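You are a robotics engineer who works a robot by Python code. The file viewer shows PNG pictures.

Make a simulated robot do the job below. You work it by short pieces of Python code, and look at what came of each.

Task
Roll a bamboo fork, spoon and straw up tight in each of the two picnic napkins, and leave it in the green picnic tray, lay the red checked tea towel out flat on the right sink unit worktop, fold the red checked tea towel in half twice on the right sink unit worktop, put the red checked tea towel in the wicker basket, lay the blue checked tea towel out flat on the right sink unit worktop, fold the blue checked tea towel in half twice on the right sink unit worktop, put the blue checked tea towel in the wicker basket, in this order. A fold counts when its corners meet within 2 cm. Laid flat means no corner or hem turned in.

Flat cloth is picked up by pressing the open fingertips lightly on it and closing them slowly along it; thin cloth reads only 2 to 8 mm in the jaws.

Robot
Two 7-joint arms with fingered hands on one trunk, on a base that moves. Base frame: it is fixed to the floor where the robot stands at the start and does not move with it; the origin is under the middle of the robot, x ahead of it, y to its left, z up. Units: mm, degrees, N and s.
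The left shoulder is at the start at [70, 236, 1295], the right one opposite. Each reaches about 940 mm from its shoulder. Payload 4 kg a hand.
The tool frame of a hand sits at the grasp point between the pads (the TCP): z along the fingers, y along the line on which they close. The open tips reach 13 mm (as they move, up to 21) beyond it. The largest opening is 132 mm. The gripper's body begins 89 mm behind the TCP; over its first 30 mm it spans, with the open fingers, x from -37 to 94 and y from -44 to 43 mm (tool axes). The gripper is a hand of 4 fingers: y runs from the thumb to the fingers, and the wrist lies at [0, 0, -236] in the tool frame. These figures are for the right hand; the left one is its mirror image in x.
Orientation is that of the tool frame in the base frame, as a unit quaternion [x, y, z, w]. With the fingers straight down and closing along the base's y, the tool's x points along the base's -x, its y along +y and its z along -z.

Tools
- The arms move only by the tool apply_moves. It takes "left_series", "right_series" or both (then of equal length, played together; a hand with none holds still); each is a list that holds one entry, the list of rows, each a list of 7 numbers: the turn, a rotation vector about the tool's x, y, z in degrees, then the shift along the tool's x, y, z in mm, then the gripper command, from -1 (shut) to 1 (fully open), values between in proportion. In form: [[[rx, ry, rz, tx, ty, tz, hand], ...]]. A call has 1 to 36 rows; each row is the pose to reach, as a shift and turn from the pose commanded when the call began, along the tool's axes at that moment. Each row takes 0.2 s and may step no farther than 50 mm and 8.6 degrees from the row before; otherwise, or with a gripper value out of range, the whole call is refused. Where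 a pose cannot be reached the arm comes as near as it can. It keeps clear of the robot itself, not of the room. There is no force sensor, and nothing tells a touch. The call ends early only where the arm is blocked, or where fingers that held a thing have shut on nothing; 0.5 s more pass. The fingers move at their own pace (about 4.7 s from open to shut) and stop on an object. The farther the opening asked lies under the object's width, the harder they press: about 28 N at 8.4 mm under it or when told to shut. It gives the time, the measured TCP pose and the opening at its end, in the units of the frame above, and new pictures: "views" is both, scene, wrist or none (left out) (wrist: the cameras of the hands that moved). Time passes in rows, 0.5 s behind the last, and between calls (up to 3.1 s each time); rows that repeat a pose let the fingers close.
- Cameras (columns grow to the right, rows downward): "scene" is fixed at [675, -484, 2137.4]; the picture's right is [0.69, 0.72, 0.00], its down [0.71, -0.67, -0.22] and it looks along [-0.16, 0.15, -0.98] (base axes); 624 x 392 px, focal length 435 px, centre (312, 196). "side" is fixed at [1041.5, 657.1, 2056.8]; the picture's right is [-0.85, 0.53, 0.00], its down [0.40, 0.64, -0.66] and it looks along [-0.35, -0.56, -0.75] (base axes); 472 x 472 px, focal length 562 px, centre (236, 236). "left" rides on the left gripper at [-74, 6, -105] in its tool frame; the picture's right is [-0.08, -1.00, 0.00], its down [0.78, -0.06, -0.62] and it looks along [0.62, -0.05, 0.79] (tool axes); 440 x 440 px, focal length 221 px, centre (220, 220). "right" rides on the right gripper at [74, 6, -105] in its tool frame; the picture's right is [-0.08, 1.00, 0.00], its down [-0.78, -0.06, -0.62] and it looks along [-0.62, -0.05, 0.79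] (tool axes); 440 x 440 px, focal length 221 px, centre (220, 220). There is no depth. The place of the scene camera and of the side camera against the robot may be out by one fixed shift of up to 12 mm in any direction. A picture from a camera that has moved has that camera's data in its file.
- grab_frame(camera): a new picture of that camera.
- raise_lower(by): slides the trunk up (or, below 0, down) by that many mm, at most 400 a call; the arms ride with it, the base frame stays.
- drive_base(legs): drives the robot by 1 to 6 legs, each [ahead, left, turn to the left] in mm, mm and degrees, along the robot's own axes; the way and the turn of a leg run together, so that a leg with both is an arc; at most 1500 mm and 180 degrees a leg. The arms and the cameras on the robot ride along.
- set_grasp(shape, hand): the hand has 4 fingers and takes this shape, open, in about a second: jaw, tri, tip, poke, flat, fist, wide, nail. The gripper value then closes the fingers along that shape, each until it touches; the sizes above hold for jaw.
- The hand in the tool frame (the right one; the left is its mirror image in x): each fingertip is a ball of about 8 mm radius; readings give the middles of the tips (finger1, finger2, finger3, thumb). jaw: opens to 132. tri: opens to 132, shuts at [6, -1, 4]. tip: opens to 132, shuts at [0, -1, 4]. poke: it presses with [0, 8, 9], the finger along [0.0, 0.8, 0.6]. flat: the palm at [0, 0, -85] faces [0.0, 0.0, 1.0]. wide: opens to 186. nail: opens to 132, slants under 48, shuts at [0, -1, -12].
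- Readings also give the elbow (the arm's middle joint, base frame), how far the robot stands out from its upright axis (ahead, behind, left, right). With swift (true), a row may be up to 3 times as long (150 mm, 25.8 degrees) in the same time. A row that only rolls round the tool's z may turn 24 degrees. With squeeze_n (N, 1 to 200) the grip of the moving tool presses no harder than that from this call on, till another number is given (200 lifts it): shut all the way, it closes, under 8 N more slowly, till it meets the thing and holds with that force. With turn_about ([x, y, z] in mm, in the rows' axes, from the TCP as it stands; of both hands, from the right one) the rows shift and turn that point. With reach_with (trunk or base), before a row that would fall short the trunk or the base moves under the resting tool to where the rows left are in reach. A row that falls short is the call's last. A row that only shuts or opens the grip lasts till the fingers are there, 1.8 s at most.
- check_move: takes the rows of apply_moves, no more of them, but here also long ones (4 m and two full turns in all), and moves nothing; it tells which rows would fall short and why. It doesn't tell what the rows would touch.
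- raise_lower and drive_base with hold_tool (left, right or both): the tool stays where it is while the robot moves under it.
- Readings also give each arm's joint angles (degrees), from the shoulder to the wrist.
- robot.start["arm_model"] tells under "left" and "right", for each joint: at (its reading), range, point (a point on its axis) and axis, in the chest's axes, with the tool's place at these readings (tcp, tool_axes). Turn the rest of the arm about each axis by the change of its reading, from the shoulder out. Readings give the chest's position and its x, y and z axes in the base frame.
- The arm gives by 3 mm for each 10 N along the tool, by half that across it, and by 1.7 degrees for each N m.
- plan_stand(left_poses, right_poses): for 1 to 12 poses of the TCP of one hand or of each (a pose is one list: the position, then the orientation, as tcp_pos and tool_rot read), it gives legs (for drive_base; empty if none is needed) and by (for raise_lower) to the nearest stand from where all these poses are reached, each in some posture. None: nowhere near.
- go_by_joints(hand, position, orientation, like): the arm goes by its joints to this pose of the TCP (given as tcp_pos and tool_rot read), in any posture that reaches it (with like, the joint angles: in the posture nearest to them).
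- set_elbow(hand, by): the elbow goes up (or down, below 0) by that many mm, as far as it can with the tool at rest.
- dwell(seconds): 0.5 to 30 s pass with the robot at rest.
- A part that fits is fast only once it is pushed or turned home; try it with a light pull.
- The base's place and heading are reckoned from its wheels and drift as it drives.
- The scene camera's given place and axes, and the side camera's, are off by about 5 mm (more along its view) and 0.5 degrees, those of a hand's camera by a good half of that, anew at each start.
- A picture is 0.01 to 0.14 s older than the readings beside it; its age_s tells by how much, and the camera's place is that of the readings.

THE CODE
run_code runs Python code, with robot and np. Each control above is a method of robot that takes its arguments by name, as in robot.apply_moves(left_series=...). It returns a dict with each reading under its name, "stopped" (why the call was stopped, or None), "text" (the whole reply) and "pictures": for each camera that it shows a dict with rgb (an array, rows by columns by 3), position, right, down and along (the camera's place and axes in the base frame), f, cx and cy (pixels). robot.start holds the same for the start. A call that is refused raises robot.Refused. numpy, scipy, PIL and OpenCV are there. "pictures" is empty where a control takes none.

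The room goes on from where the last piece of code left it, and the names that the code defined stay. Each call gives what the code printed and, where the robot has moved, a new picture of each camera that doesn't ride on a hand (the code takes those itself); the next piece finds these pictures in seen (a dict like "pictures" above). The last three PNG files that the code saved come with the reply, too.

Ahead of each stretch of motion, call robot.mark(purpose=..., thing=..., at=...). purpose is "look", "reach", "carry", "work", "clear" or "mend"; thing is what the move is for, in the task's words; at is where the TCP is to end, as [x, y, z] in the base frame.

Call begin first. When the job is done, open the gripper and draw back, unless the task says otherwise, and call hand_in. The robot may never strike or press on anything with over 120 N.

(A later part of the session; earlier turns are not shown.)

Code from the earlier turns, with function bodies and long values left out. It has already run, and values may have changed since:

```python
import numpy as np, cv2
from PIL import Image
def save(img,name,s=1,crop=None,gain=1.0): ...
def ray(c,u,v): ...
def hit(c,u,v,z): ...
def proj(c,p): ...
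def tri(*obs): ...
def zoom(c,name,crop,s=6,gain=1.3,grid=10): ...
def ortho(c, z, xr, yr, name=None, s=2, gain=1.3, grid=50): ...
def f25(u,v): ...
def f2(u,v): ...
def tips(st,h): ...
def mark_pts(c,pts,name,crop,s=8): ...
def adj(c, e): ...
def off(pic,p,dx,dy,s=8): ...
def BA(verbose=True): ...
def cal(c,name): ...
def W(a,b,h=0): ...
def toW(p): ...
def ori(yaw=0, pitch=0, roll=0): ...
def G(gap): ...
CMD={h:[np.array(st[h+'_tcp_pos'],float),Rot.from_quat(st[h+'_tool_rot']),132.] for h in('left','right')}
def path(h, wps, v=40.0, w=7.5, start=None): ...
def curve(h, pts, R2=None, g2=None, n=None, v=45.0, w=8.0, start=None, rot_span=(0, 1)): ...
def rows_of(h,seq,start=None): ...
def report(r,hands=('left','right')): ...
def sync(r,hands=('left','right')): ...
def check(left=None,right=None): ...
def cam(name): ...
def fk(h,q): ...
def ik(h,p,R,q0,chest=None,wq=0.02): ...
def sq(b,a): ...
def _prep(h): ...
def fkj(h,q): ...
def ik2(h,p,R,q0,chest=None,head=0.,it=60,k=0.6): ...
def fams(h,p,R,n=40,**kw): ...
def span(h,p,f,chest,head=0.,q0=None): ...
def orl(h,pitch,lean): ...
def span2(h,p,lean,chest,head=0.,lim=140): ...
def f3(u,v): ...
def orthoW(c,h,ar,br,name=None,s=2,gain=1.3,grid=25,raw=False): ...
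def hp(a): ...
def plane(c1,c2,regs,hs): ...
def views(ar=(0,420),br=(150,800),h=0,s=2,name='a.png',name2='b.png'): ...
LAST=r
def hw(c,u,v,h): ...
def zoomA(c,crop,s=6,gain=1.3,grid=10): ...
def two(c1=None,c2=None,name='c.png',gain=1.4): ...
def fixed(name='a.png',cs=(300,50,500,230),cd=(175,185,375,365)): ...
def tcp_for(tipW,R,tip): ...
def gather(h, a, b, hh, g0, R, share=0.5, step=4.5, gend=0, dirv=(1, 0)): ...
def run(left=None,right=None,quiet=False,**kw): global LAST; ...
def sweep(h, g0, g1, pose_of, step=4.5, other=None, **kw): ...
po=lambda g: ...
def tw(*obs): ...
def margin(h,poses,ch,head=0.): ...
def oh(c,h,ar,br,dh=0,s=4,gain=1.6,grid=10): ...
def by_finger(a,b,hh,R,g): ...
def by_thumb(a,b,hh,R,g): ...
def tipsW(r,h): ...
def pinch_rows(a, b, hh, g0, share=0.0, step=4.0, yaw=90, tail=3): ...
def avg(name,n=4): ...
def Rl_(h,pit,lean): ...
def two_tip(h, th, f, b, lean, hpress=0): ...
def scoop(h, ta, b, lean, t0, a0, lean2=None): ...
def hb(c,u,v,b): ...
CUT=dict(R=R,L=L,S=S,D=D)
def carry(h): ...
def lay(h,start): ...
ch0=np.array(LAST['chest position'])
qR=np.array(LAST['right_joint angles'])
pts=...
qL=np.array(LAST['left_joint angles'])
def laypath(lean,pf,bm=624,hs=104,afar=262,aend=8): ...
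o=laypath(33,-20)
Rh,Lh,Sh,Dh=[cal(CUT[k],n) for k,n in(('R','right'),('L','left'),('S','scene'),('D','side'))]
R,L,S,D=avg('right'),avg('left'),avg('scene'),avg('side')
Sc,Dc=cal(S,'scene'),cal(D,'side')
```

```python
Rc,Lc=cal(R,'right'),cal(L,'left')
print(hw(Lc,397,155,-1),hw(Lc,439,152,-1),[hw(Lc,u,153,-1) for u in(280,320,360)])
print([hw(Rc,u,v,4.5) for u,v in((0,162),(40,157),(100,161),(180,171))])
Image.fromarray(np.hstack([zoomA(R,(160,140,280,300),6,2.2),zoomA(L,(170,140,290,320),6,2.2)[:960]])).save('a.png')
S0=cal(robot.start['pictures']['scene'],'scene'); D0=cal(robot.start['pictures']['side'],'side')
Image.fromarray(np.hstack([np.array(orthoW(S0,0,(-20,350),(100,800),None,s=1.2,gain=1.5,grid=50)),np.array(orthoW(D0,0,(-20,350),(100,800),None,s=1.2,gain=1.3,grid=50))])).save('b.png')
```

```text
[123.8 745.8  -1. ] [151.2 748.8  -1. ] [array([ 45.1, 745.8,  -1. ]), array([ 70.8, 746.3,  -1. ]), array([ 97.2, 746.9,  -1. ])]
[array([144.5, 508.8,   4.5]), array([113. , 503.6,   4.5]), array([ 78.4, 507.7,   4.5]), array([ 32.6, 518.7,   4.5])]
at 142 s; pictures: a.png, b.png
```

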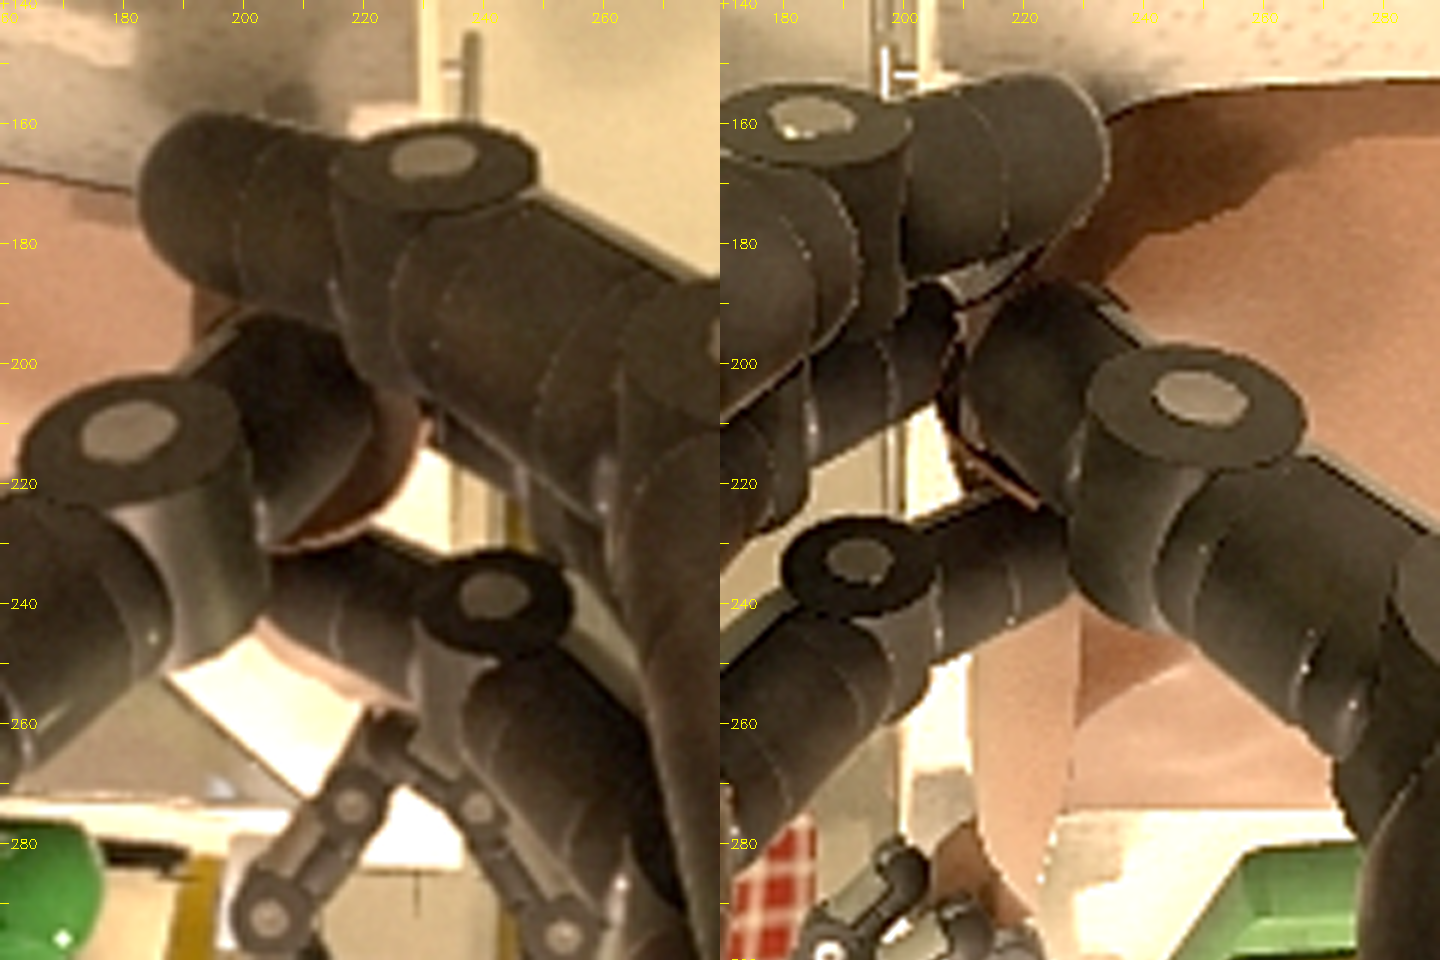

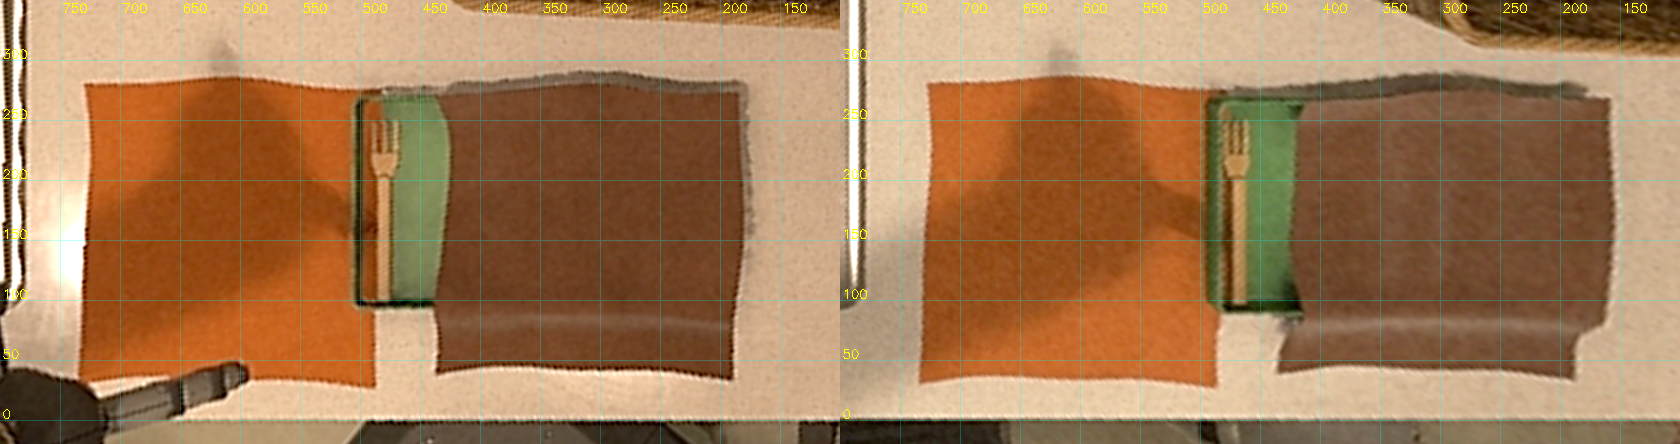

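```python
o={}
for h in('left','right'):
    b=toW(CMD[h][0])[1]; dz={'left':0,'right':4}[h]; ln=33 if h=='right' else 20
    s=curve(h,[W(-25,b,70),W(-45,b,130),W(-45,b,182+dz)],Rl_(h,-5,ln),0,n=8,v=60)
    o[h]=s
o2={}
for h in('left','right'):
    b=toW(CMD[h][0])[1]; dz={'left':0,'right':4}[h]; ln=33 if h=='right' else 20
    o2[h]=curve(h,[W(-10,b,140),W(40,b,90),W(110,b,35+dz),W(168,b,26+dz)],Rl_(h,-15,ln),0,n=13,v=60,start=o[h][-1])
check(left=o['left']+o2['left'],right=o['right']+o2['right'])
robot.mark(purpose='mend',thing='brown picnic napkin',at=list(W(168,624,28)))
r=run(**o)
R,L=two()
S,D=fixed(cs=(300,10,500,210),cd=(230,160,430,360))
```

```text
right hand would fall short: row 4, 5, 6, 7, 8, 9, 10, 11, 20, 21 (row 4: joint 1, 4 at its end (1 is at the shoulder); short by 7.0 mm and 0.0 degrees; another posture of the arm reaches the last pose; with reach_with the robot looks for a place from which the rows are in reach)
left fingertips at the last pose, as now bent (base frame): [[575.0, 167.0, 926.0], [560.0, 145.0, 926.0], [570.0, 124.0, 943.0], [575.0, 145.0, 935.0]]
right fingertips at the last pose, as now bent (base frame): [[559.0, -79.0, 929.0], [542.0, -55.0, 931.0], [552.0, -39.0, 951.0], [557.0, -58.0, 939.0]]
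STOPPED/SHORT: None | chest axes: [[1.0, 0.0, -0.0028], [0.0, 1.0, -0.0001], [0.0028, 0.0001, 1.0]]
left W [-30.5 726.8 100.2] err [0. 0. 0.] rot err [0. 0. 0.] gap 0.0 jaw
   tips [[-23.0, 0.6, 4.5], [0.0, 13.3, 8.5], [23.6, -3.3, 3.3], [-0.2, -3.9, 2.8]] tip h [ 88.1  91.1 105.5  97.9]
   q [108.7, 63.8, -109.4, 140.1, -61.5, 5.3, -19.7] elbow [244.0, 534.0, 1342.0]
right W [-28.  519.6  97. ] err [0. 0. 0.] rot err [0. 0. 0.] gap 0.0 jaw
   tips [[23.2, -6.7, 2.3], [-0.3, 11.9, 8.5], [-22.9, -2.0, 2.8], [-0.2, -4.5, 3.9]] tip h [ 83.   89.1 107.3  94.2]
   q [-66.2, 133.9, 55.4, 144.0, -34.1, -11.4, 2.2] elbow [315.0, -468.0, 1383.0]
t 144.4 chest [3.8, 0.1, 1294.6] stopped None
at 146 s; pictures: scene, side, c.png, a.png
```

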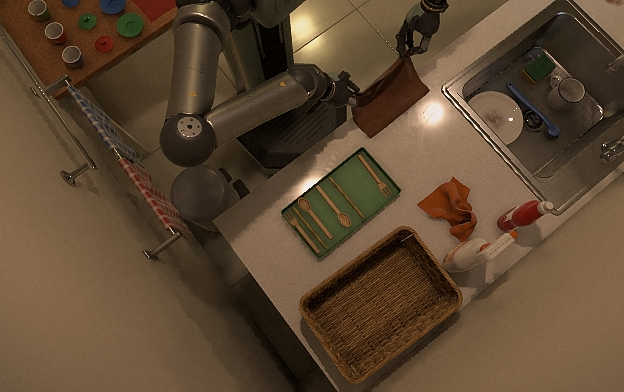

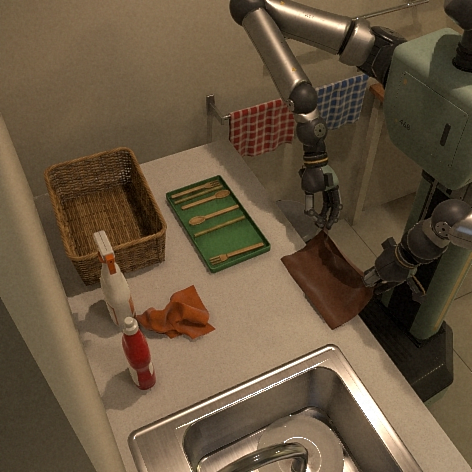

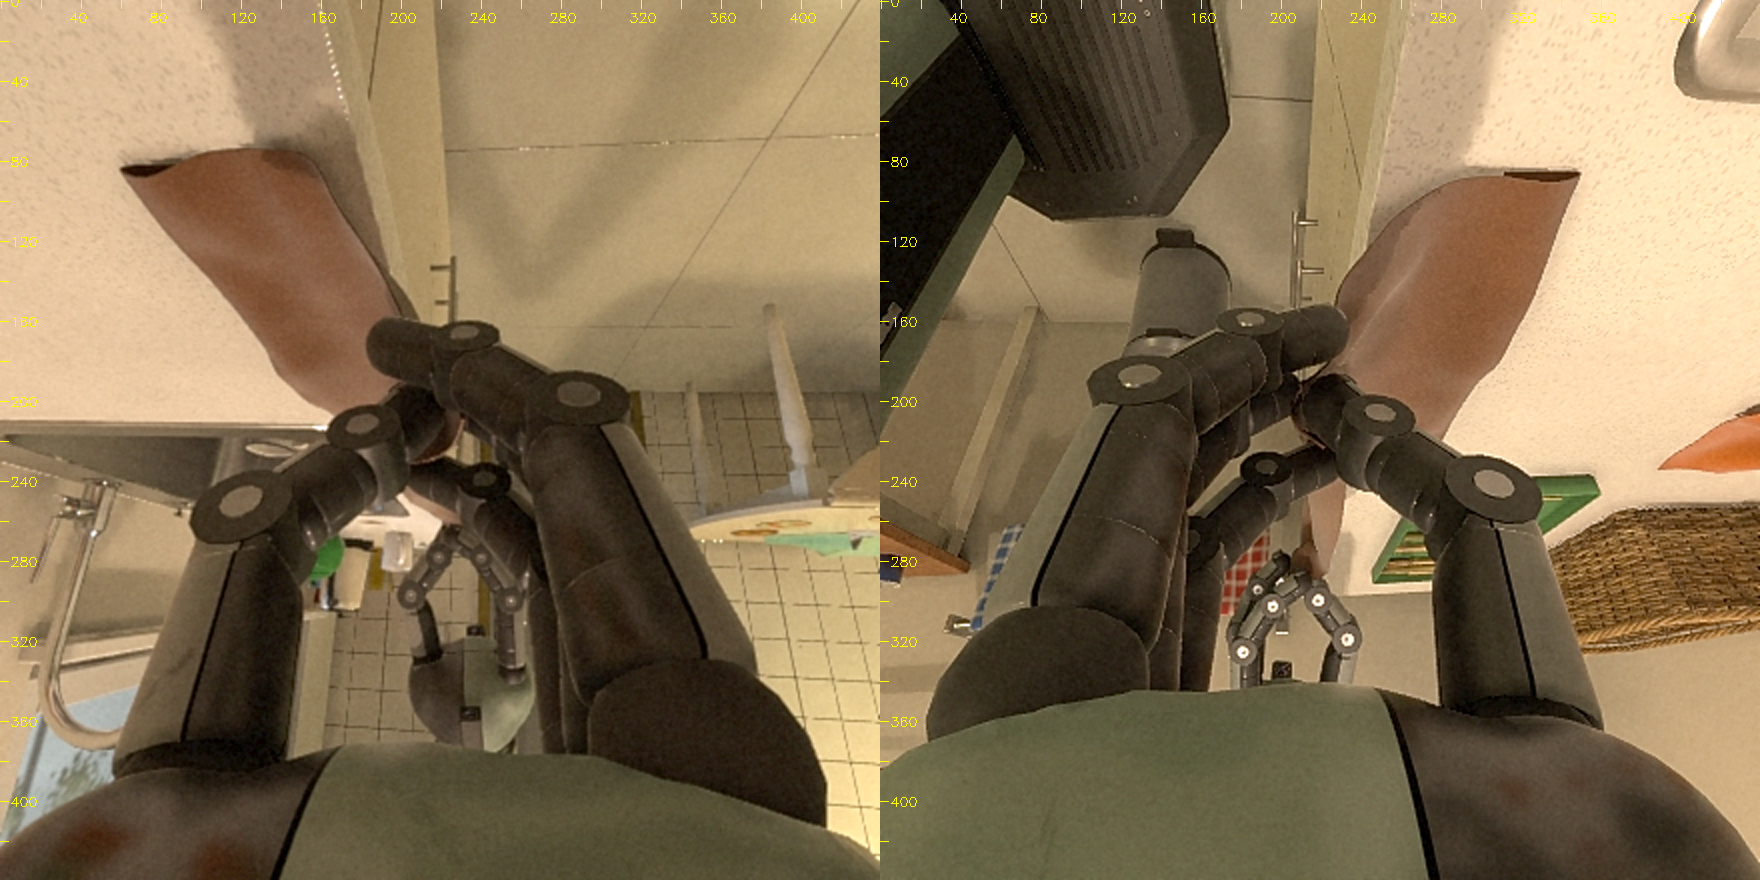

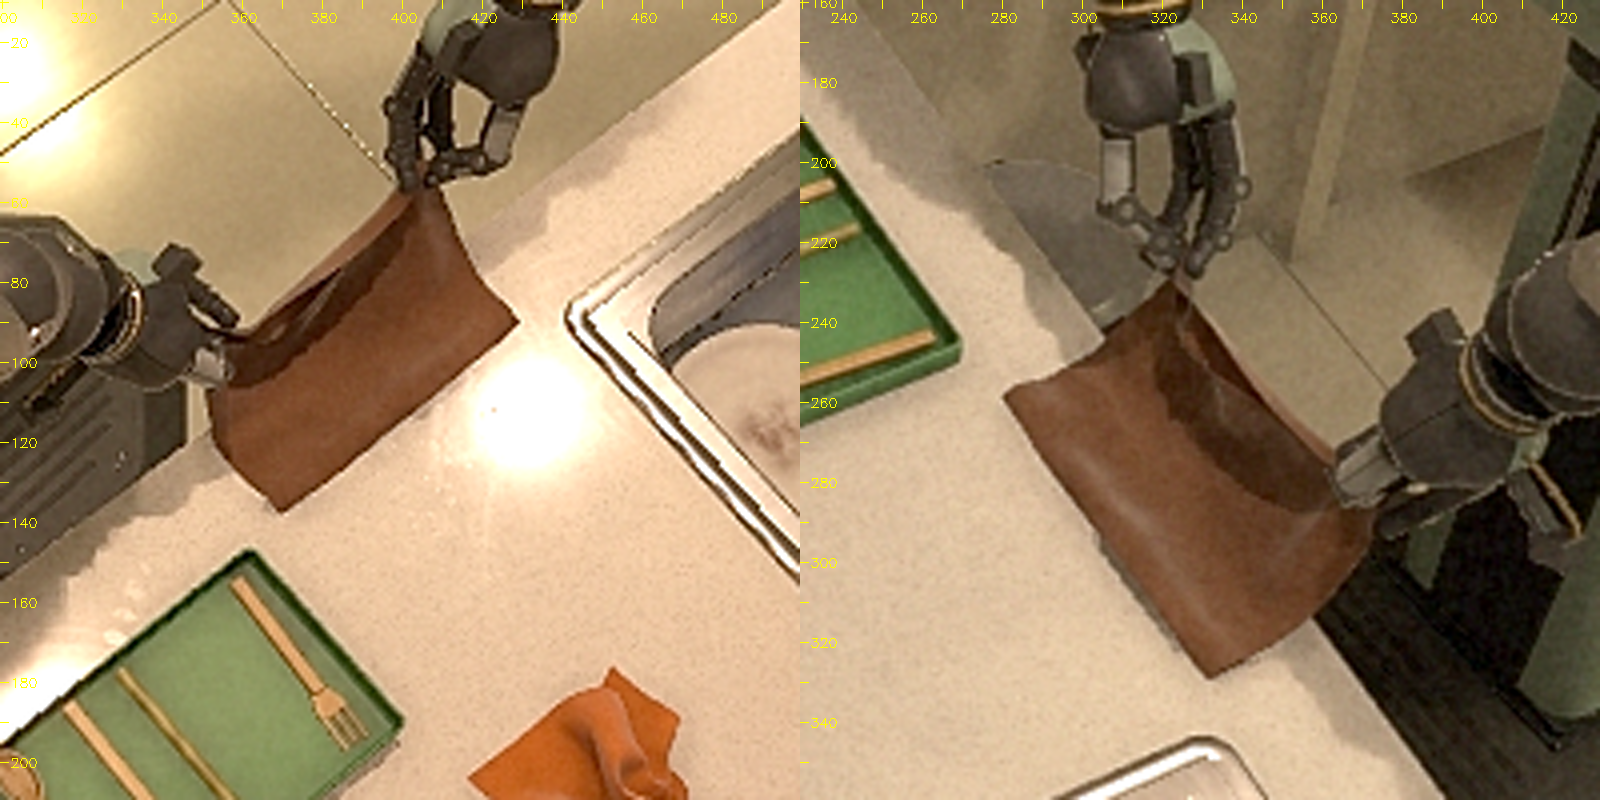

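```python
def ok(left=None,right=None):
    a={h+'_series':[rows_of(h,s)] for h,s in(('left',left),('right',right)) if s}
    if len(a)==2:
        n=max(len(v[0]) for v in a.values())
        for v in a.values(): v[0]+= [v[0][-1]]*(n-len(v[0]))
    n=len(list(a.values())[0][0])
    if n>36:
        idx=np.unique(np.round(np.linspace(0,n-1,36)).astype(int)); a={k:[[v[0][i] for i in idx]] for k,v in a.items()}
    t=robot.check_move(**a)['text']
    good=t.startswith('every row')
    if not good: print('\n'.join(l for l in t.splitlines() if 'fingertips' not in l))
    return good
def go(left=None,right=None,**kw):
    if ok(left,right): return run(left=left,right=right,**kw)
    print('NOT RUN')
ch0=np.array(LAST['chest position']); qR=np.array(LAST['right_joint angles'])
for p in[(-35,520,140),(-35,520,190),(0,520,140),(50,520,85),(110,520,45),(170,520,30),(200,520,30)]:
    row=[]
    for ln in(25,33,40):
        rr=[]
        for pt in(-30,-15,0,15,30):
            q,e,pp,m=ik2('right',W(*p),Rl_('right',pt,ln),qR,ch0); rr.append(round(m) if e<1 else -round(e))
        row.append(rr)
    print(p,row)
```

```text
(-35, 520, 140) [[-69, -31, 2, 4, 2], [-72, -38, 0, 8, 6], [-69, -38, -3, 7, 9]]
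(-35, 520, 190) [[-70, -32, 1, 6, 4], [-78, -41, -3, 8, 9], [-79, -44, -8, 6, 12]]
(0, 520, 140) [[-42, -6, 4, 3, 1], [-46, -11, 6, 7, 5], [-42, -11, 5, 10, 8]]
(50, 520, 85) [[0, 1, 1, 0, -18], [2, 5, 5, 3, 0], [3, 8, 7, 5, 1]]
(110, 520, 45) [[-11, -3, -10, -30, -58], [0, 1, 1, -17, -44], [0, 1, 0, -11, -37]]
(170, 520, 30) [[-24, -23, -37, -61, -91], [-14, -12, -25, -49, -79], [-14, -10, -22, -44, -72]]
(200, 520, 30) [[-29, -32, -48, -74, -106], [-21, -22, -38, -63, -93], [-21, -21, -34, -58, -86]]
at 146 s; pictures: none, as the robot has not moved
```

```python
for p in[(-35,520,110),(0,520,100),(50,520,75),(110,520,45),(170,520,30),(200,520,30)]:
    row=[]
    for ln in(25,33,40):
        rr=[]
        for pt in(-30,-15,0,15,30):
            q,e,pp,m=ik2('right',W(*p),Rl_('right',pt,ln),qR,ch0+[0,0,-80]); rr.append(round(m) if e<1 else -round(e))
        row.append(rr)
    print(p,row)
o={}
for h in('left','right'):
    b={'left':728,'right':520}[h]; dz={'left':0,'right':4}[h]; ln=33 if h=='right' else 20
    o[h]=curve(h,[W(-34,b,130),W(-38,b,190+dz)],Rl_(h,14,ln),0,n=6,v=60,rot_span=(0,.7))
r=go(**o)
R,L=two()
S,D=fixed(cs=(300,10,500,210),cd=(230,160,430,360))
```

```text
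(-35, 520, 110) [[-70, -32, 1, 6, 4], [-78, -41, -3, 8, 9], [-79, -44, -8, 6, 12]]
(0, 520, 100) [[-45, -8, 6, 5, 2], [-52, -15, 5, 9, 7], [-50, -17, 4, 13, 10]]
(50, 520, 75) [[-7, 4, 4, 2, 0], [-9, 5, 8, 6, 3], [-6, 5, 11, 9, 6]]
(110, 520, 45) [[2, 2, 1, 0, -28], [7, 6, 4, 1, -7], [10, 9, 7, 4, 0]]
(170, 520, 30) [[1, 0, -3, -30, -61], [5, 3, 1, -12, -42], [7, 5, 3, 0, -30]]
(200, 520, 30) [[0, 0, -16, -45, -76], [3, 2, 0, -27, -58], [5, 4, 1, -16, -46]]
left W [-37.3 728.1 190.4] err [0.7 0.1 0.4] rot err [-0.   0.1  0.1] gap 0.0 jaw
   tips [[-23.0, 0.6, 4.5], [0.0, 13.3, 8.5], [23.6, -3.3, 3.3], [-0.2, -3.9, 2.8]] tip h [178.8 185.9 194.5 186.8]
   q [116.9, 56.0, -103.3, 127.4, -73.2, 37.5, -16.3] elbow [269.0, 506.0, 1387.9]
right W [-37.8 519.6 193.6] err [ 0.2 -0.4 -0.4] rot err [0.3 0.  0.1] gap 0.0 jaw
   tips [[23.2, -6.7, 2.3], [-0.3, 11.9, 8.5], [-23.3, -3.2, 3.5], [-0.2, -4.5, 3.9]] tip h [177.9 189.7 202.3 189.5]
   q [-48.4, 133.3, 54.7, 137.7, -31.1, 23.8, 18.4] elbow [273.8, -471.1, 1451.0]
t 147.4 chest [4.5, 0.1, 1294.3] stopped None
at 149 s; pictures: scene, side, c.png, a.png
```

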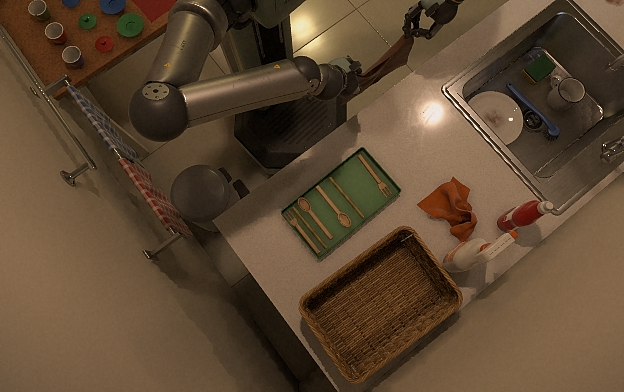

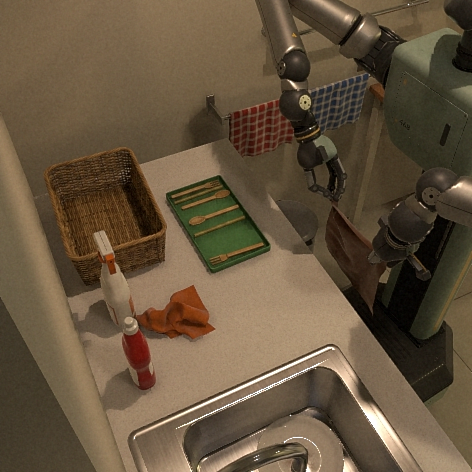

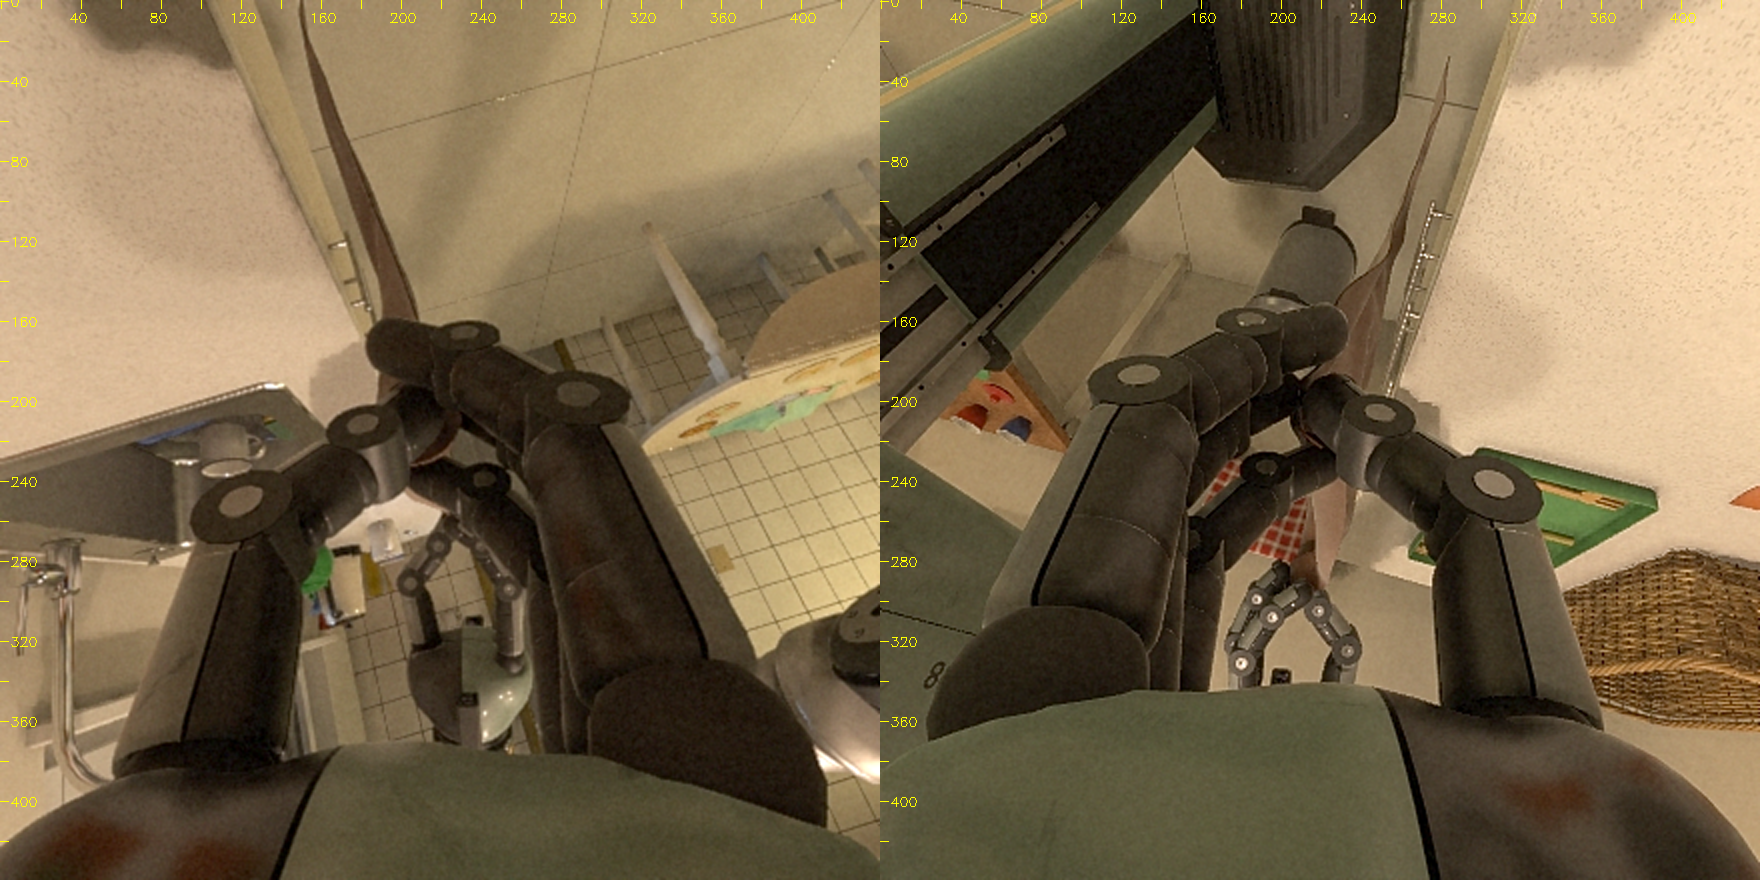

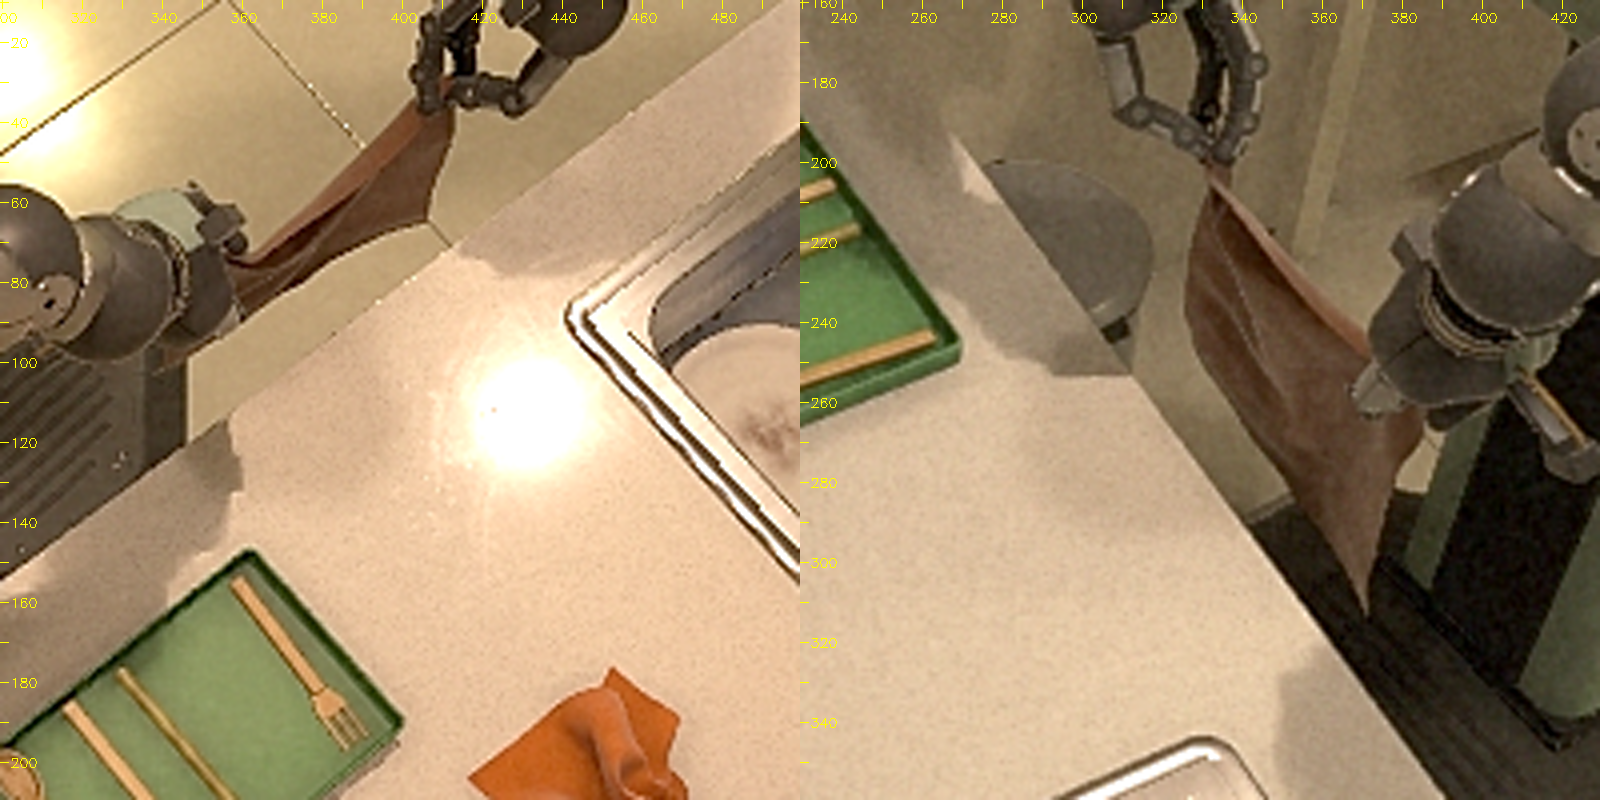

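```python
Lc=cal(L,'left'); print(tw((Lc,284,28),(D,371,314),(S,406,65)))
robot.mark(purpose='carry',thing='brown picnic napkin',at=list(W(168,624,28)))
r=robot.raise_lower(by=-80); LAST=r; sync(r); report(r,['left','right'])
o2={}
for h in('left','right'):
    b={'left':729,'right':519}[h]; dz={'left':0,'right':4}[h]; ln=33 if h=='right' else 20
    o2[h]=curve(h,[W(10,b,100),W(50,b,75),W(110,b,35+dz),W(168,b,26+dz)],Rl_(h,-20,ln),0,n=12,v=60)
r=go(**o2)
R,L=two()
S,D=fixed(cs=(300,30,500,230),cd=(200,180,400,380))
```

```text
(array([-29., 757.,  -4.]), [3.2, 2.9, 0.9])
left W [-38.4 727.9 110.7] err [0. 0. 0.] rot err [0. 0. 0.] gap 0.0 jaw
   tips [[-23.0, 0.6, 4.5], [0.0, 13.3, 8.5], [23.6, -3.3, 3.3], [-0.2, -3.9, 2.8]] tip h [ 99.1 106.2 114.7 107.1]
   q [117.9, 55.9, -104.4, 127.4, -72.5, 37.6, -16.1] elbow [268.0, 506.0, 1310.9]
right W [-39.1 519.6 114.8] err [0. 0. 0.] rot err [0. 0. 0.] gap 0.0 jaw
   tips [[23.2, -6.7, 2.3], [-0.3, 11.9, 8.5], [-23.3, -3.2, 3.5], [-0.2, -4.5, 3.9]] tip h [ 99.1 110.8 123.5 110.7]
   q [-48.8, 132.9, 55.4, 137.8, -31.7, 23.8, 18.4] elbow [273.9, -471.9, 1368.9]
t 150.7 chest [3.1, 0.1, 1214.1] stopped None
left W [168.6 728.9  24.5] err [ 0.6 -0.1 -1.5] rot err [-0.2  0.  -0.2] gap 0.0 jaw
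   tips [[-23.0, 0.6, 4.5], [0.0, 13.3, 8.5], [23.6, -3.3, 3.3], [-0.2, -3.9, 2.8]] tip h [12.9 12.5 30.3 23.3]
   q [103.9, 50.6, -108.9, 111.7, -51.6, 1.1, -37.6] elbow [309.2, 484.9, 1264.0]
right W [168.7 521.2  29. ] err [ 0.7  2.2 -1. ] rot err [ 0.  -0.3  0.1] gap 0.0 jaw
   tips [[23.2, -6.7, 2.3], [-0.3, 11.9, 8.5], [-23.3, -3.2, 3.5], [-0.2, -4.5, 3.9]] tip h [17.5 18.4 39.4 27.6]
   q [-61.6, 140.7, 46.2, 119.1, -21.7, -4.4, -15.7] elbow [329.1, -437.9, 1330.9]
t 153.6 chest [4.7, 0.1, 1215.3] stopped None
at 154 s; pictures: scene, side, c.png, a.png
```

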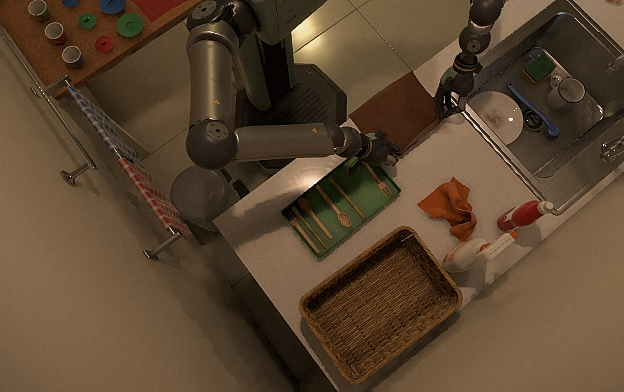

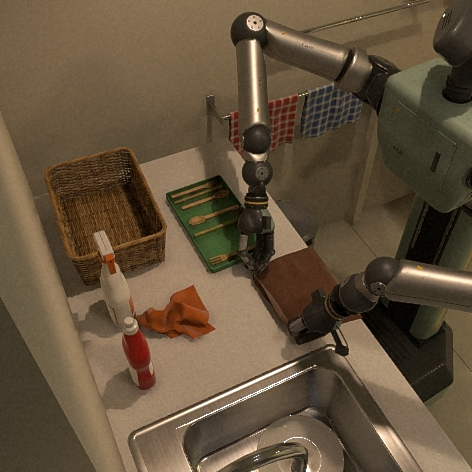

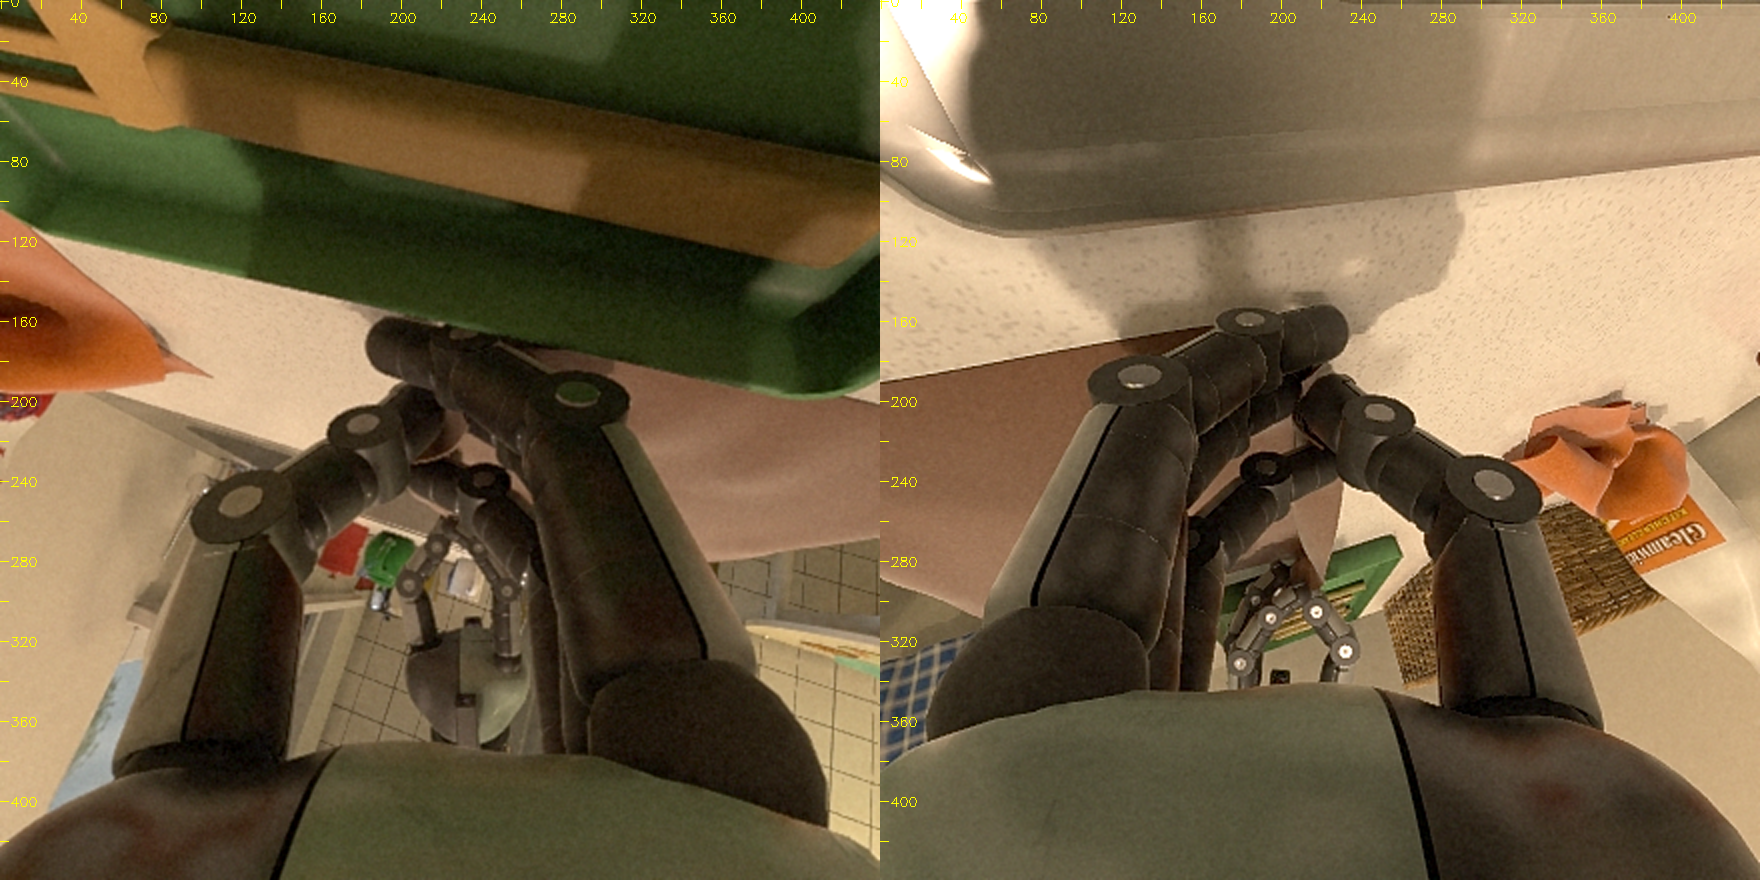

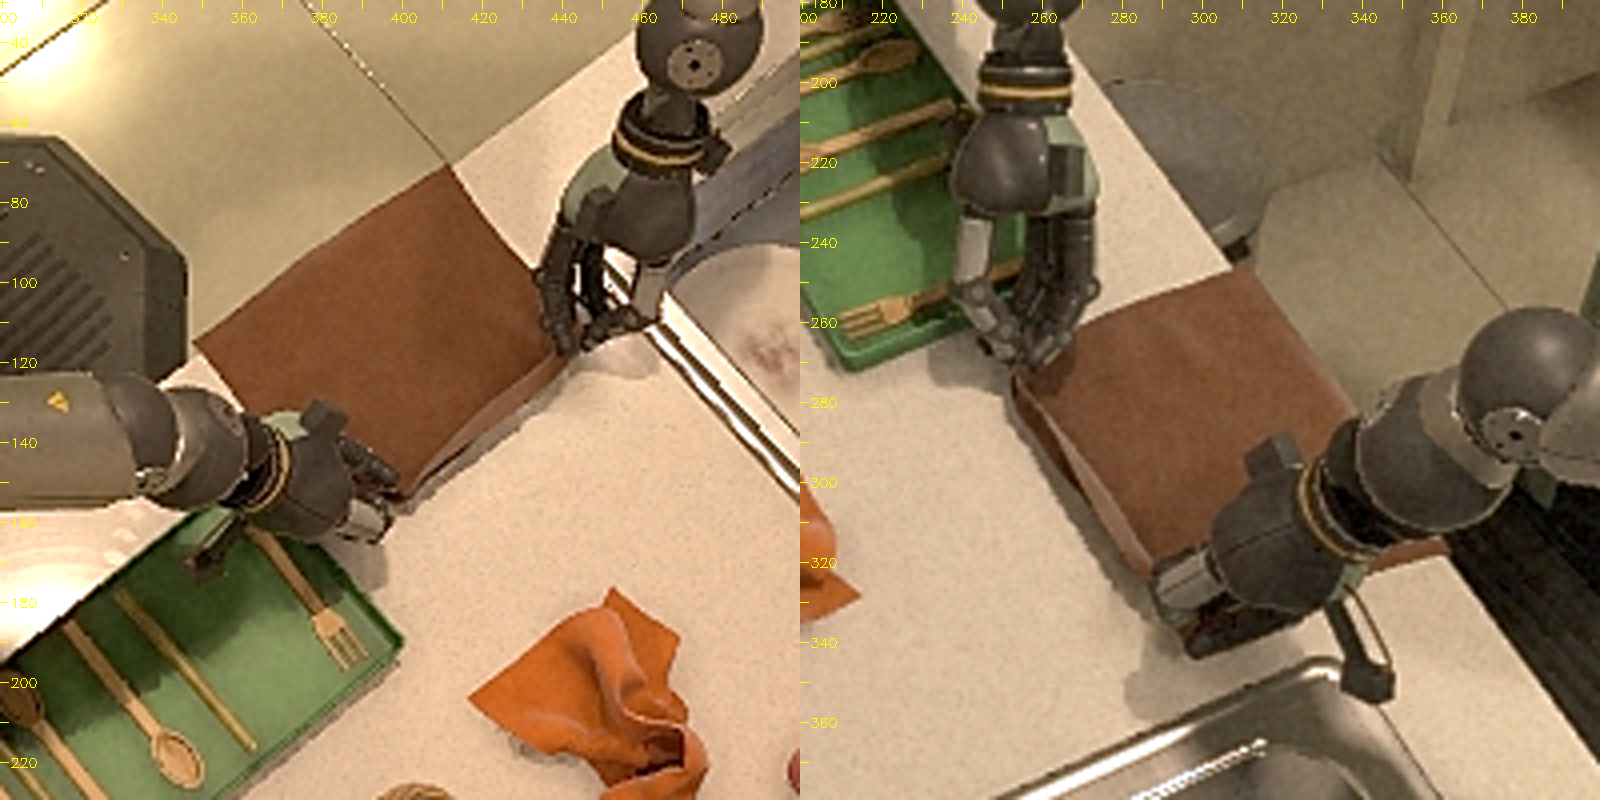

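```python
S,D=avg('scene'),avg('side'); Sc,Dc=cal(S,'scene'),cal(D,'side')
print(hw(Sc,348,115,0),hw(Sc,411,70,0),hw(Dc,311,245,0),hw(Dc,362,318,0), tw((Sc,348,115),(Dc,311,245)))
Image.fromarray(np.hstack([zoomA(S,(340,60,460,180),7,1.6),zoomA(D,(240,235,360,355),7,1.5)])).save('a.png')
L=avg('left'); Image.fromarray(zoomA(L,(170,170,270,330),6,2.0)).save('b.png')
```

```text
[ -9.7 509.1   0. ] [ -5.  755.2   0. ] [ -9.7 504.7   0. ] [ -1.8 755.7   0. ] (array([ -8., 508.,   4.]), [0.5, 0.5])
at 154 s; pictures: a.png, b.png
```

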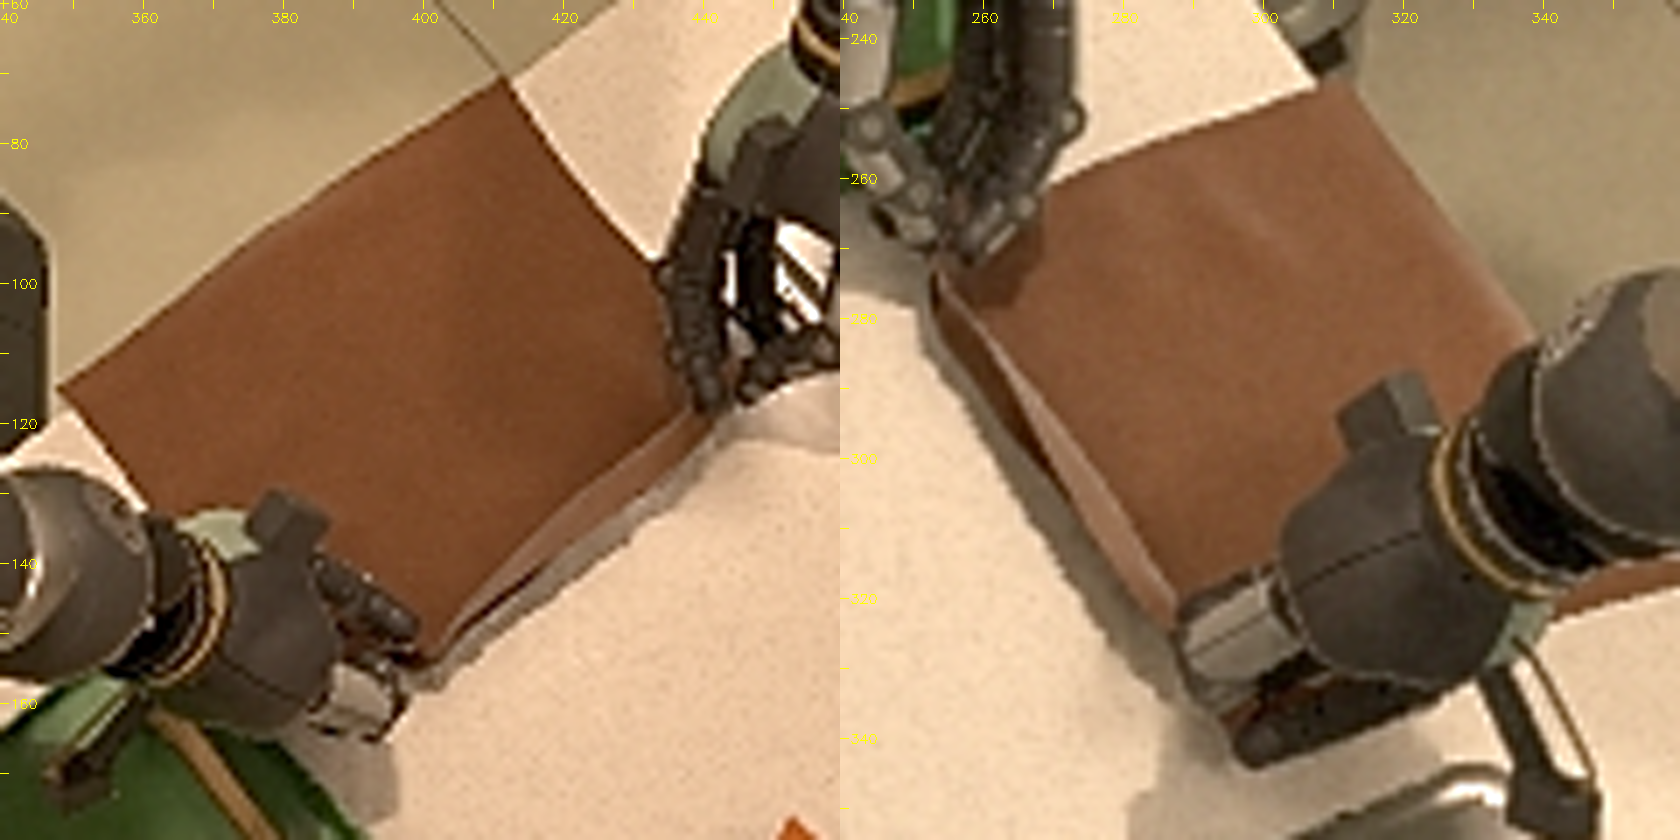

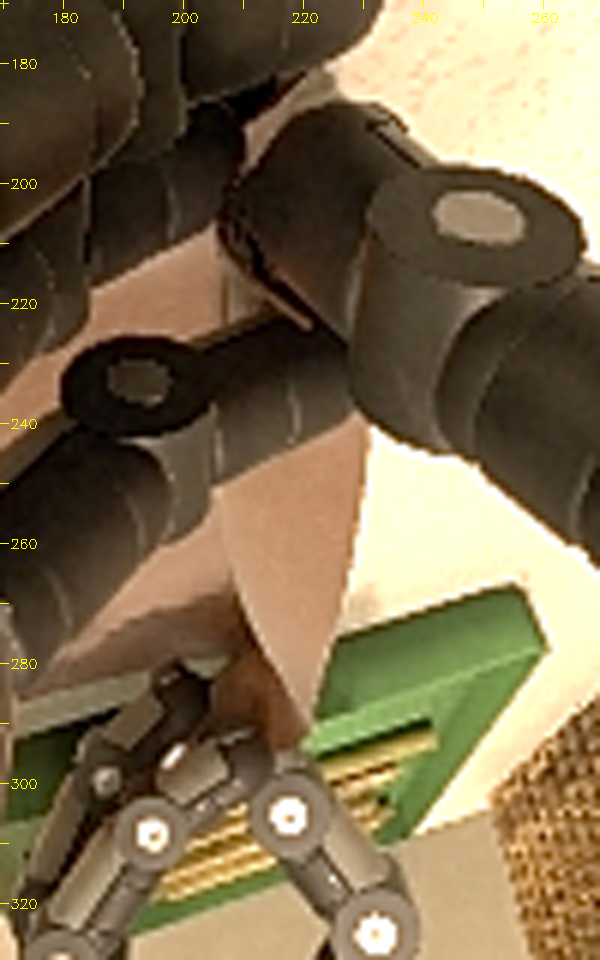

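```python
robot.mark(purpose='clear',thing='brown picnic napkin',at=list(W(200,624,60)))
o={}
for h in('left','right'):
    p,Rr,g=CMD[h]; f=toW(np.array(p)+Rr.apply([0,8,5])); s=[]
    for da,dh,g in[(0,0,8),(0,0,14),(0,1,20),(2,1,26),(6,2,32),(12,3,38),(19,5,44),(26,10,46),(30,22,46),(30,40,46)]:
        s.append(by_finger(f[0]+da,f[1],f[2]+dh,Rr,g))
    o[h]=s; print(f)
r=go(**o)
R,L=two()
S,D=fixed(cs=(300,30,500,230),cd=(200,180,400,380))
```

```text
[162.08942806 727.28989928  18.84872775]
[161.91667017 521.72319518  23.32337613]
left W [219.1 728.7  73.1] err [-0.5 -0.3 -0.8] rot err [-0.1 -0.2 -0.2] gap 46.0 jaw
   tips [[-23.0, 30.9, 5.0], [0.1, 30.9, 4.8], [22.3, 31.2, 4.6], [0.1, -32.3, 4.7]] tip h [50.8 58.4 65.6 79.9]
   q [107.9, 44.8, -107.3, 100.9, -54.9, 8.9, -39.2] elbow [327.1, 459.0, 1288.0]
right W [219.9 520.7  77.9] err [0.3 1.7 0. ] rot err [ 0.  -0.3  0.1] gap 44.0 jaw
   tips [[22.5, 30.2, 5.6], [0.2, 31.7, 5.0], [-22.6, 31.4, 4.9], [0.1, -32.2, 3.7]] tip h [51.6 63.  75.  85.9]
   q [-58.2, 142.4, 48.8, 110.3, -24.7, 6.1, -15.0] elbow [326.8, -429.0, 1349.9]
t 156.3 chest [4.2, 0.3, 1214.8] stopped None
at 156 s; pictures: scene, side, c.png, a.png
```

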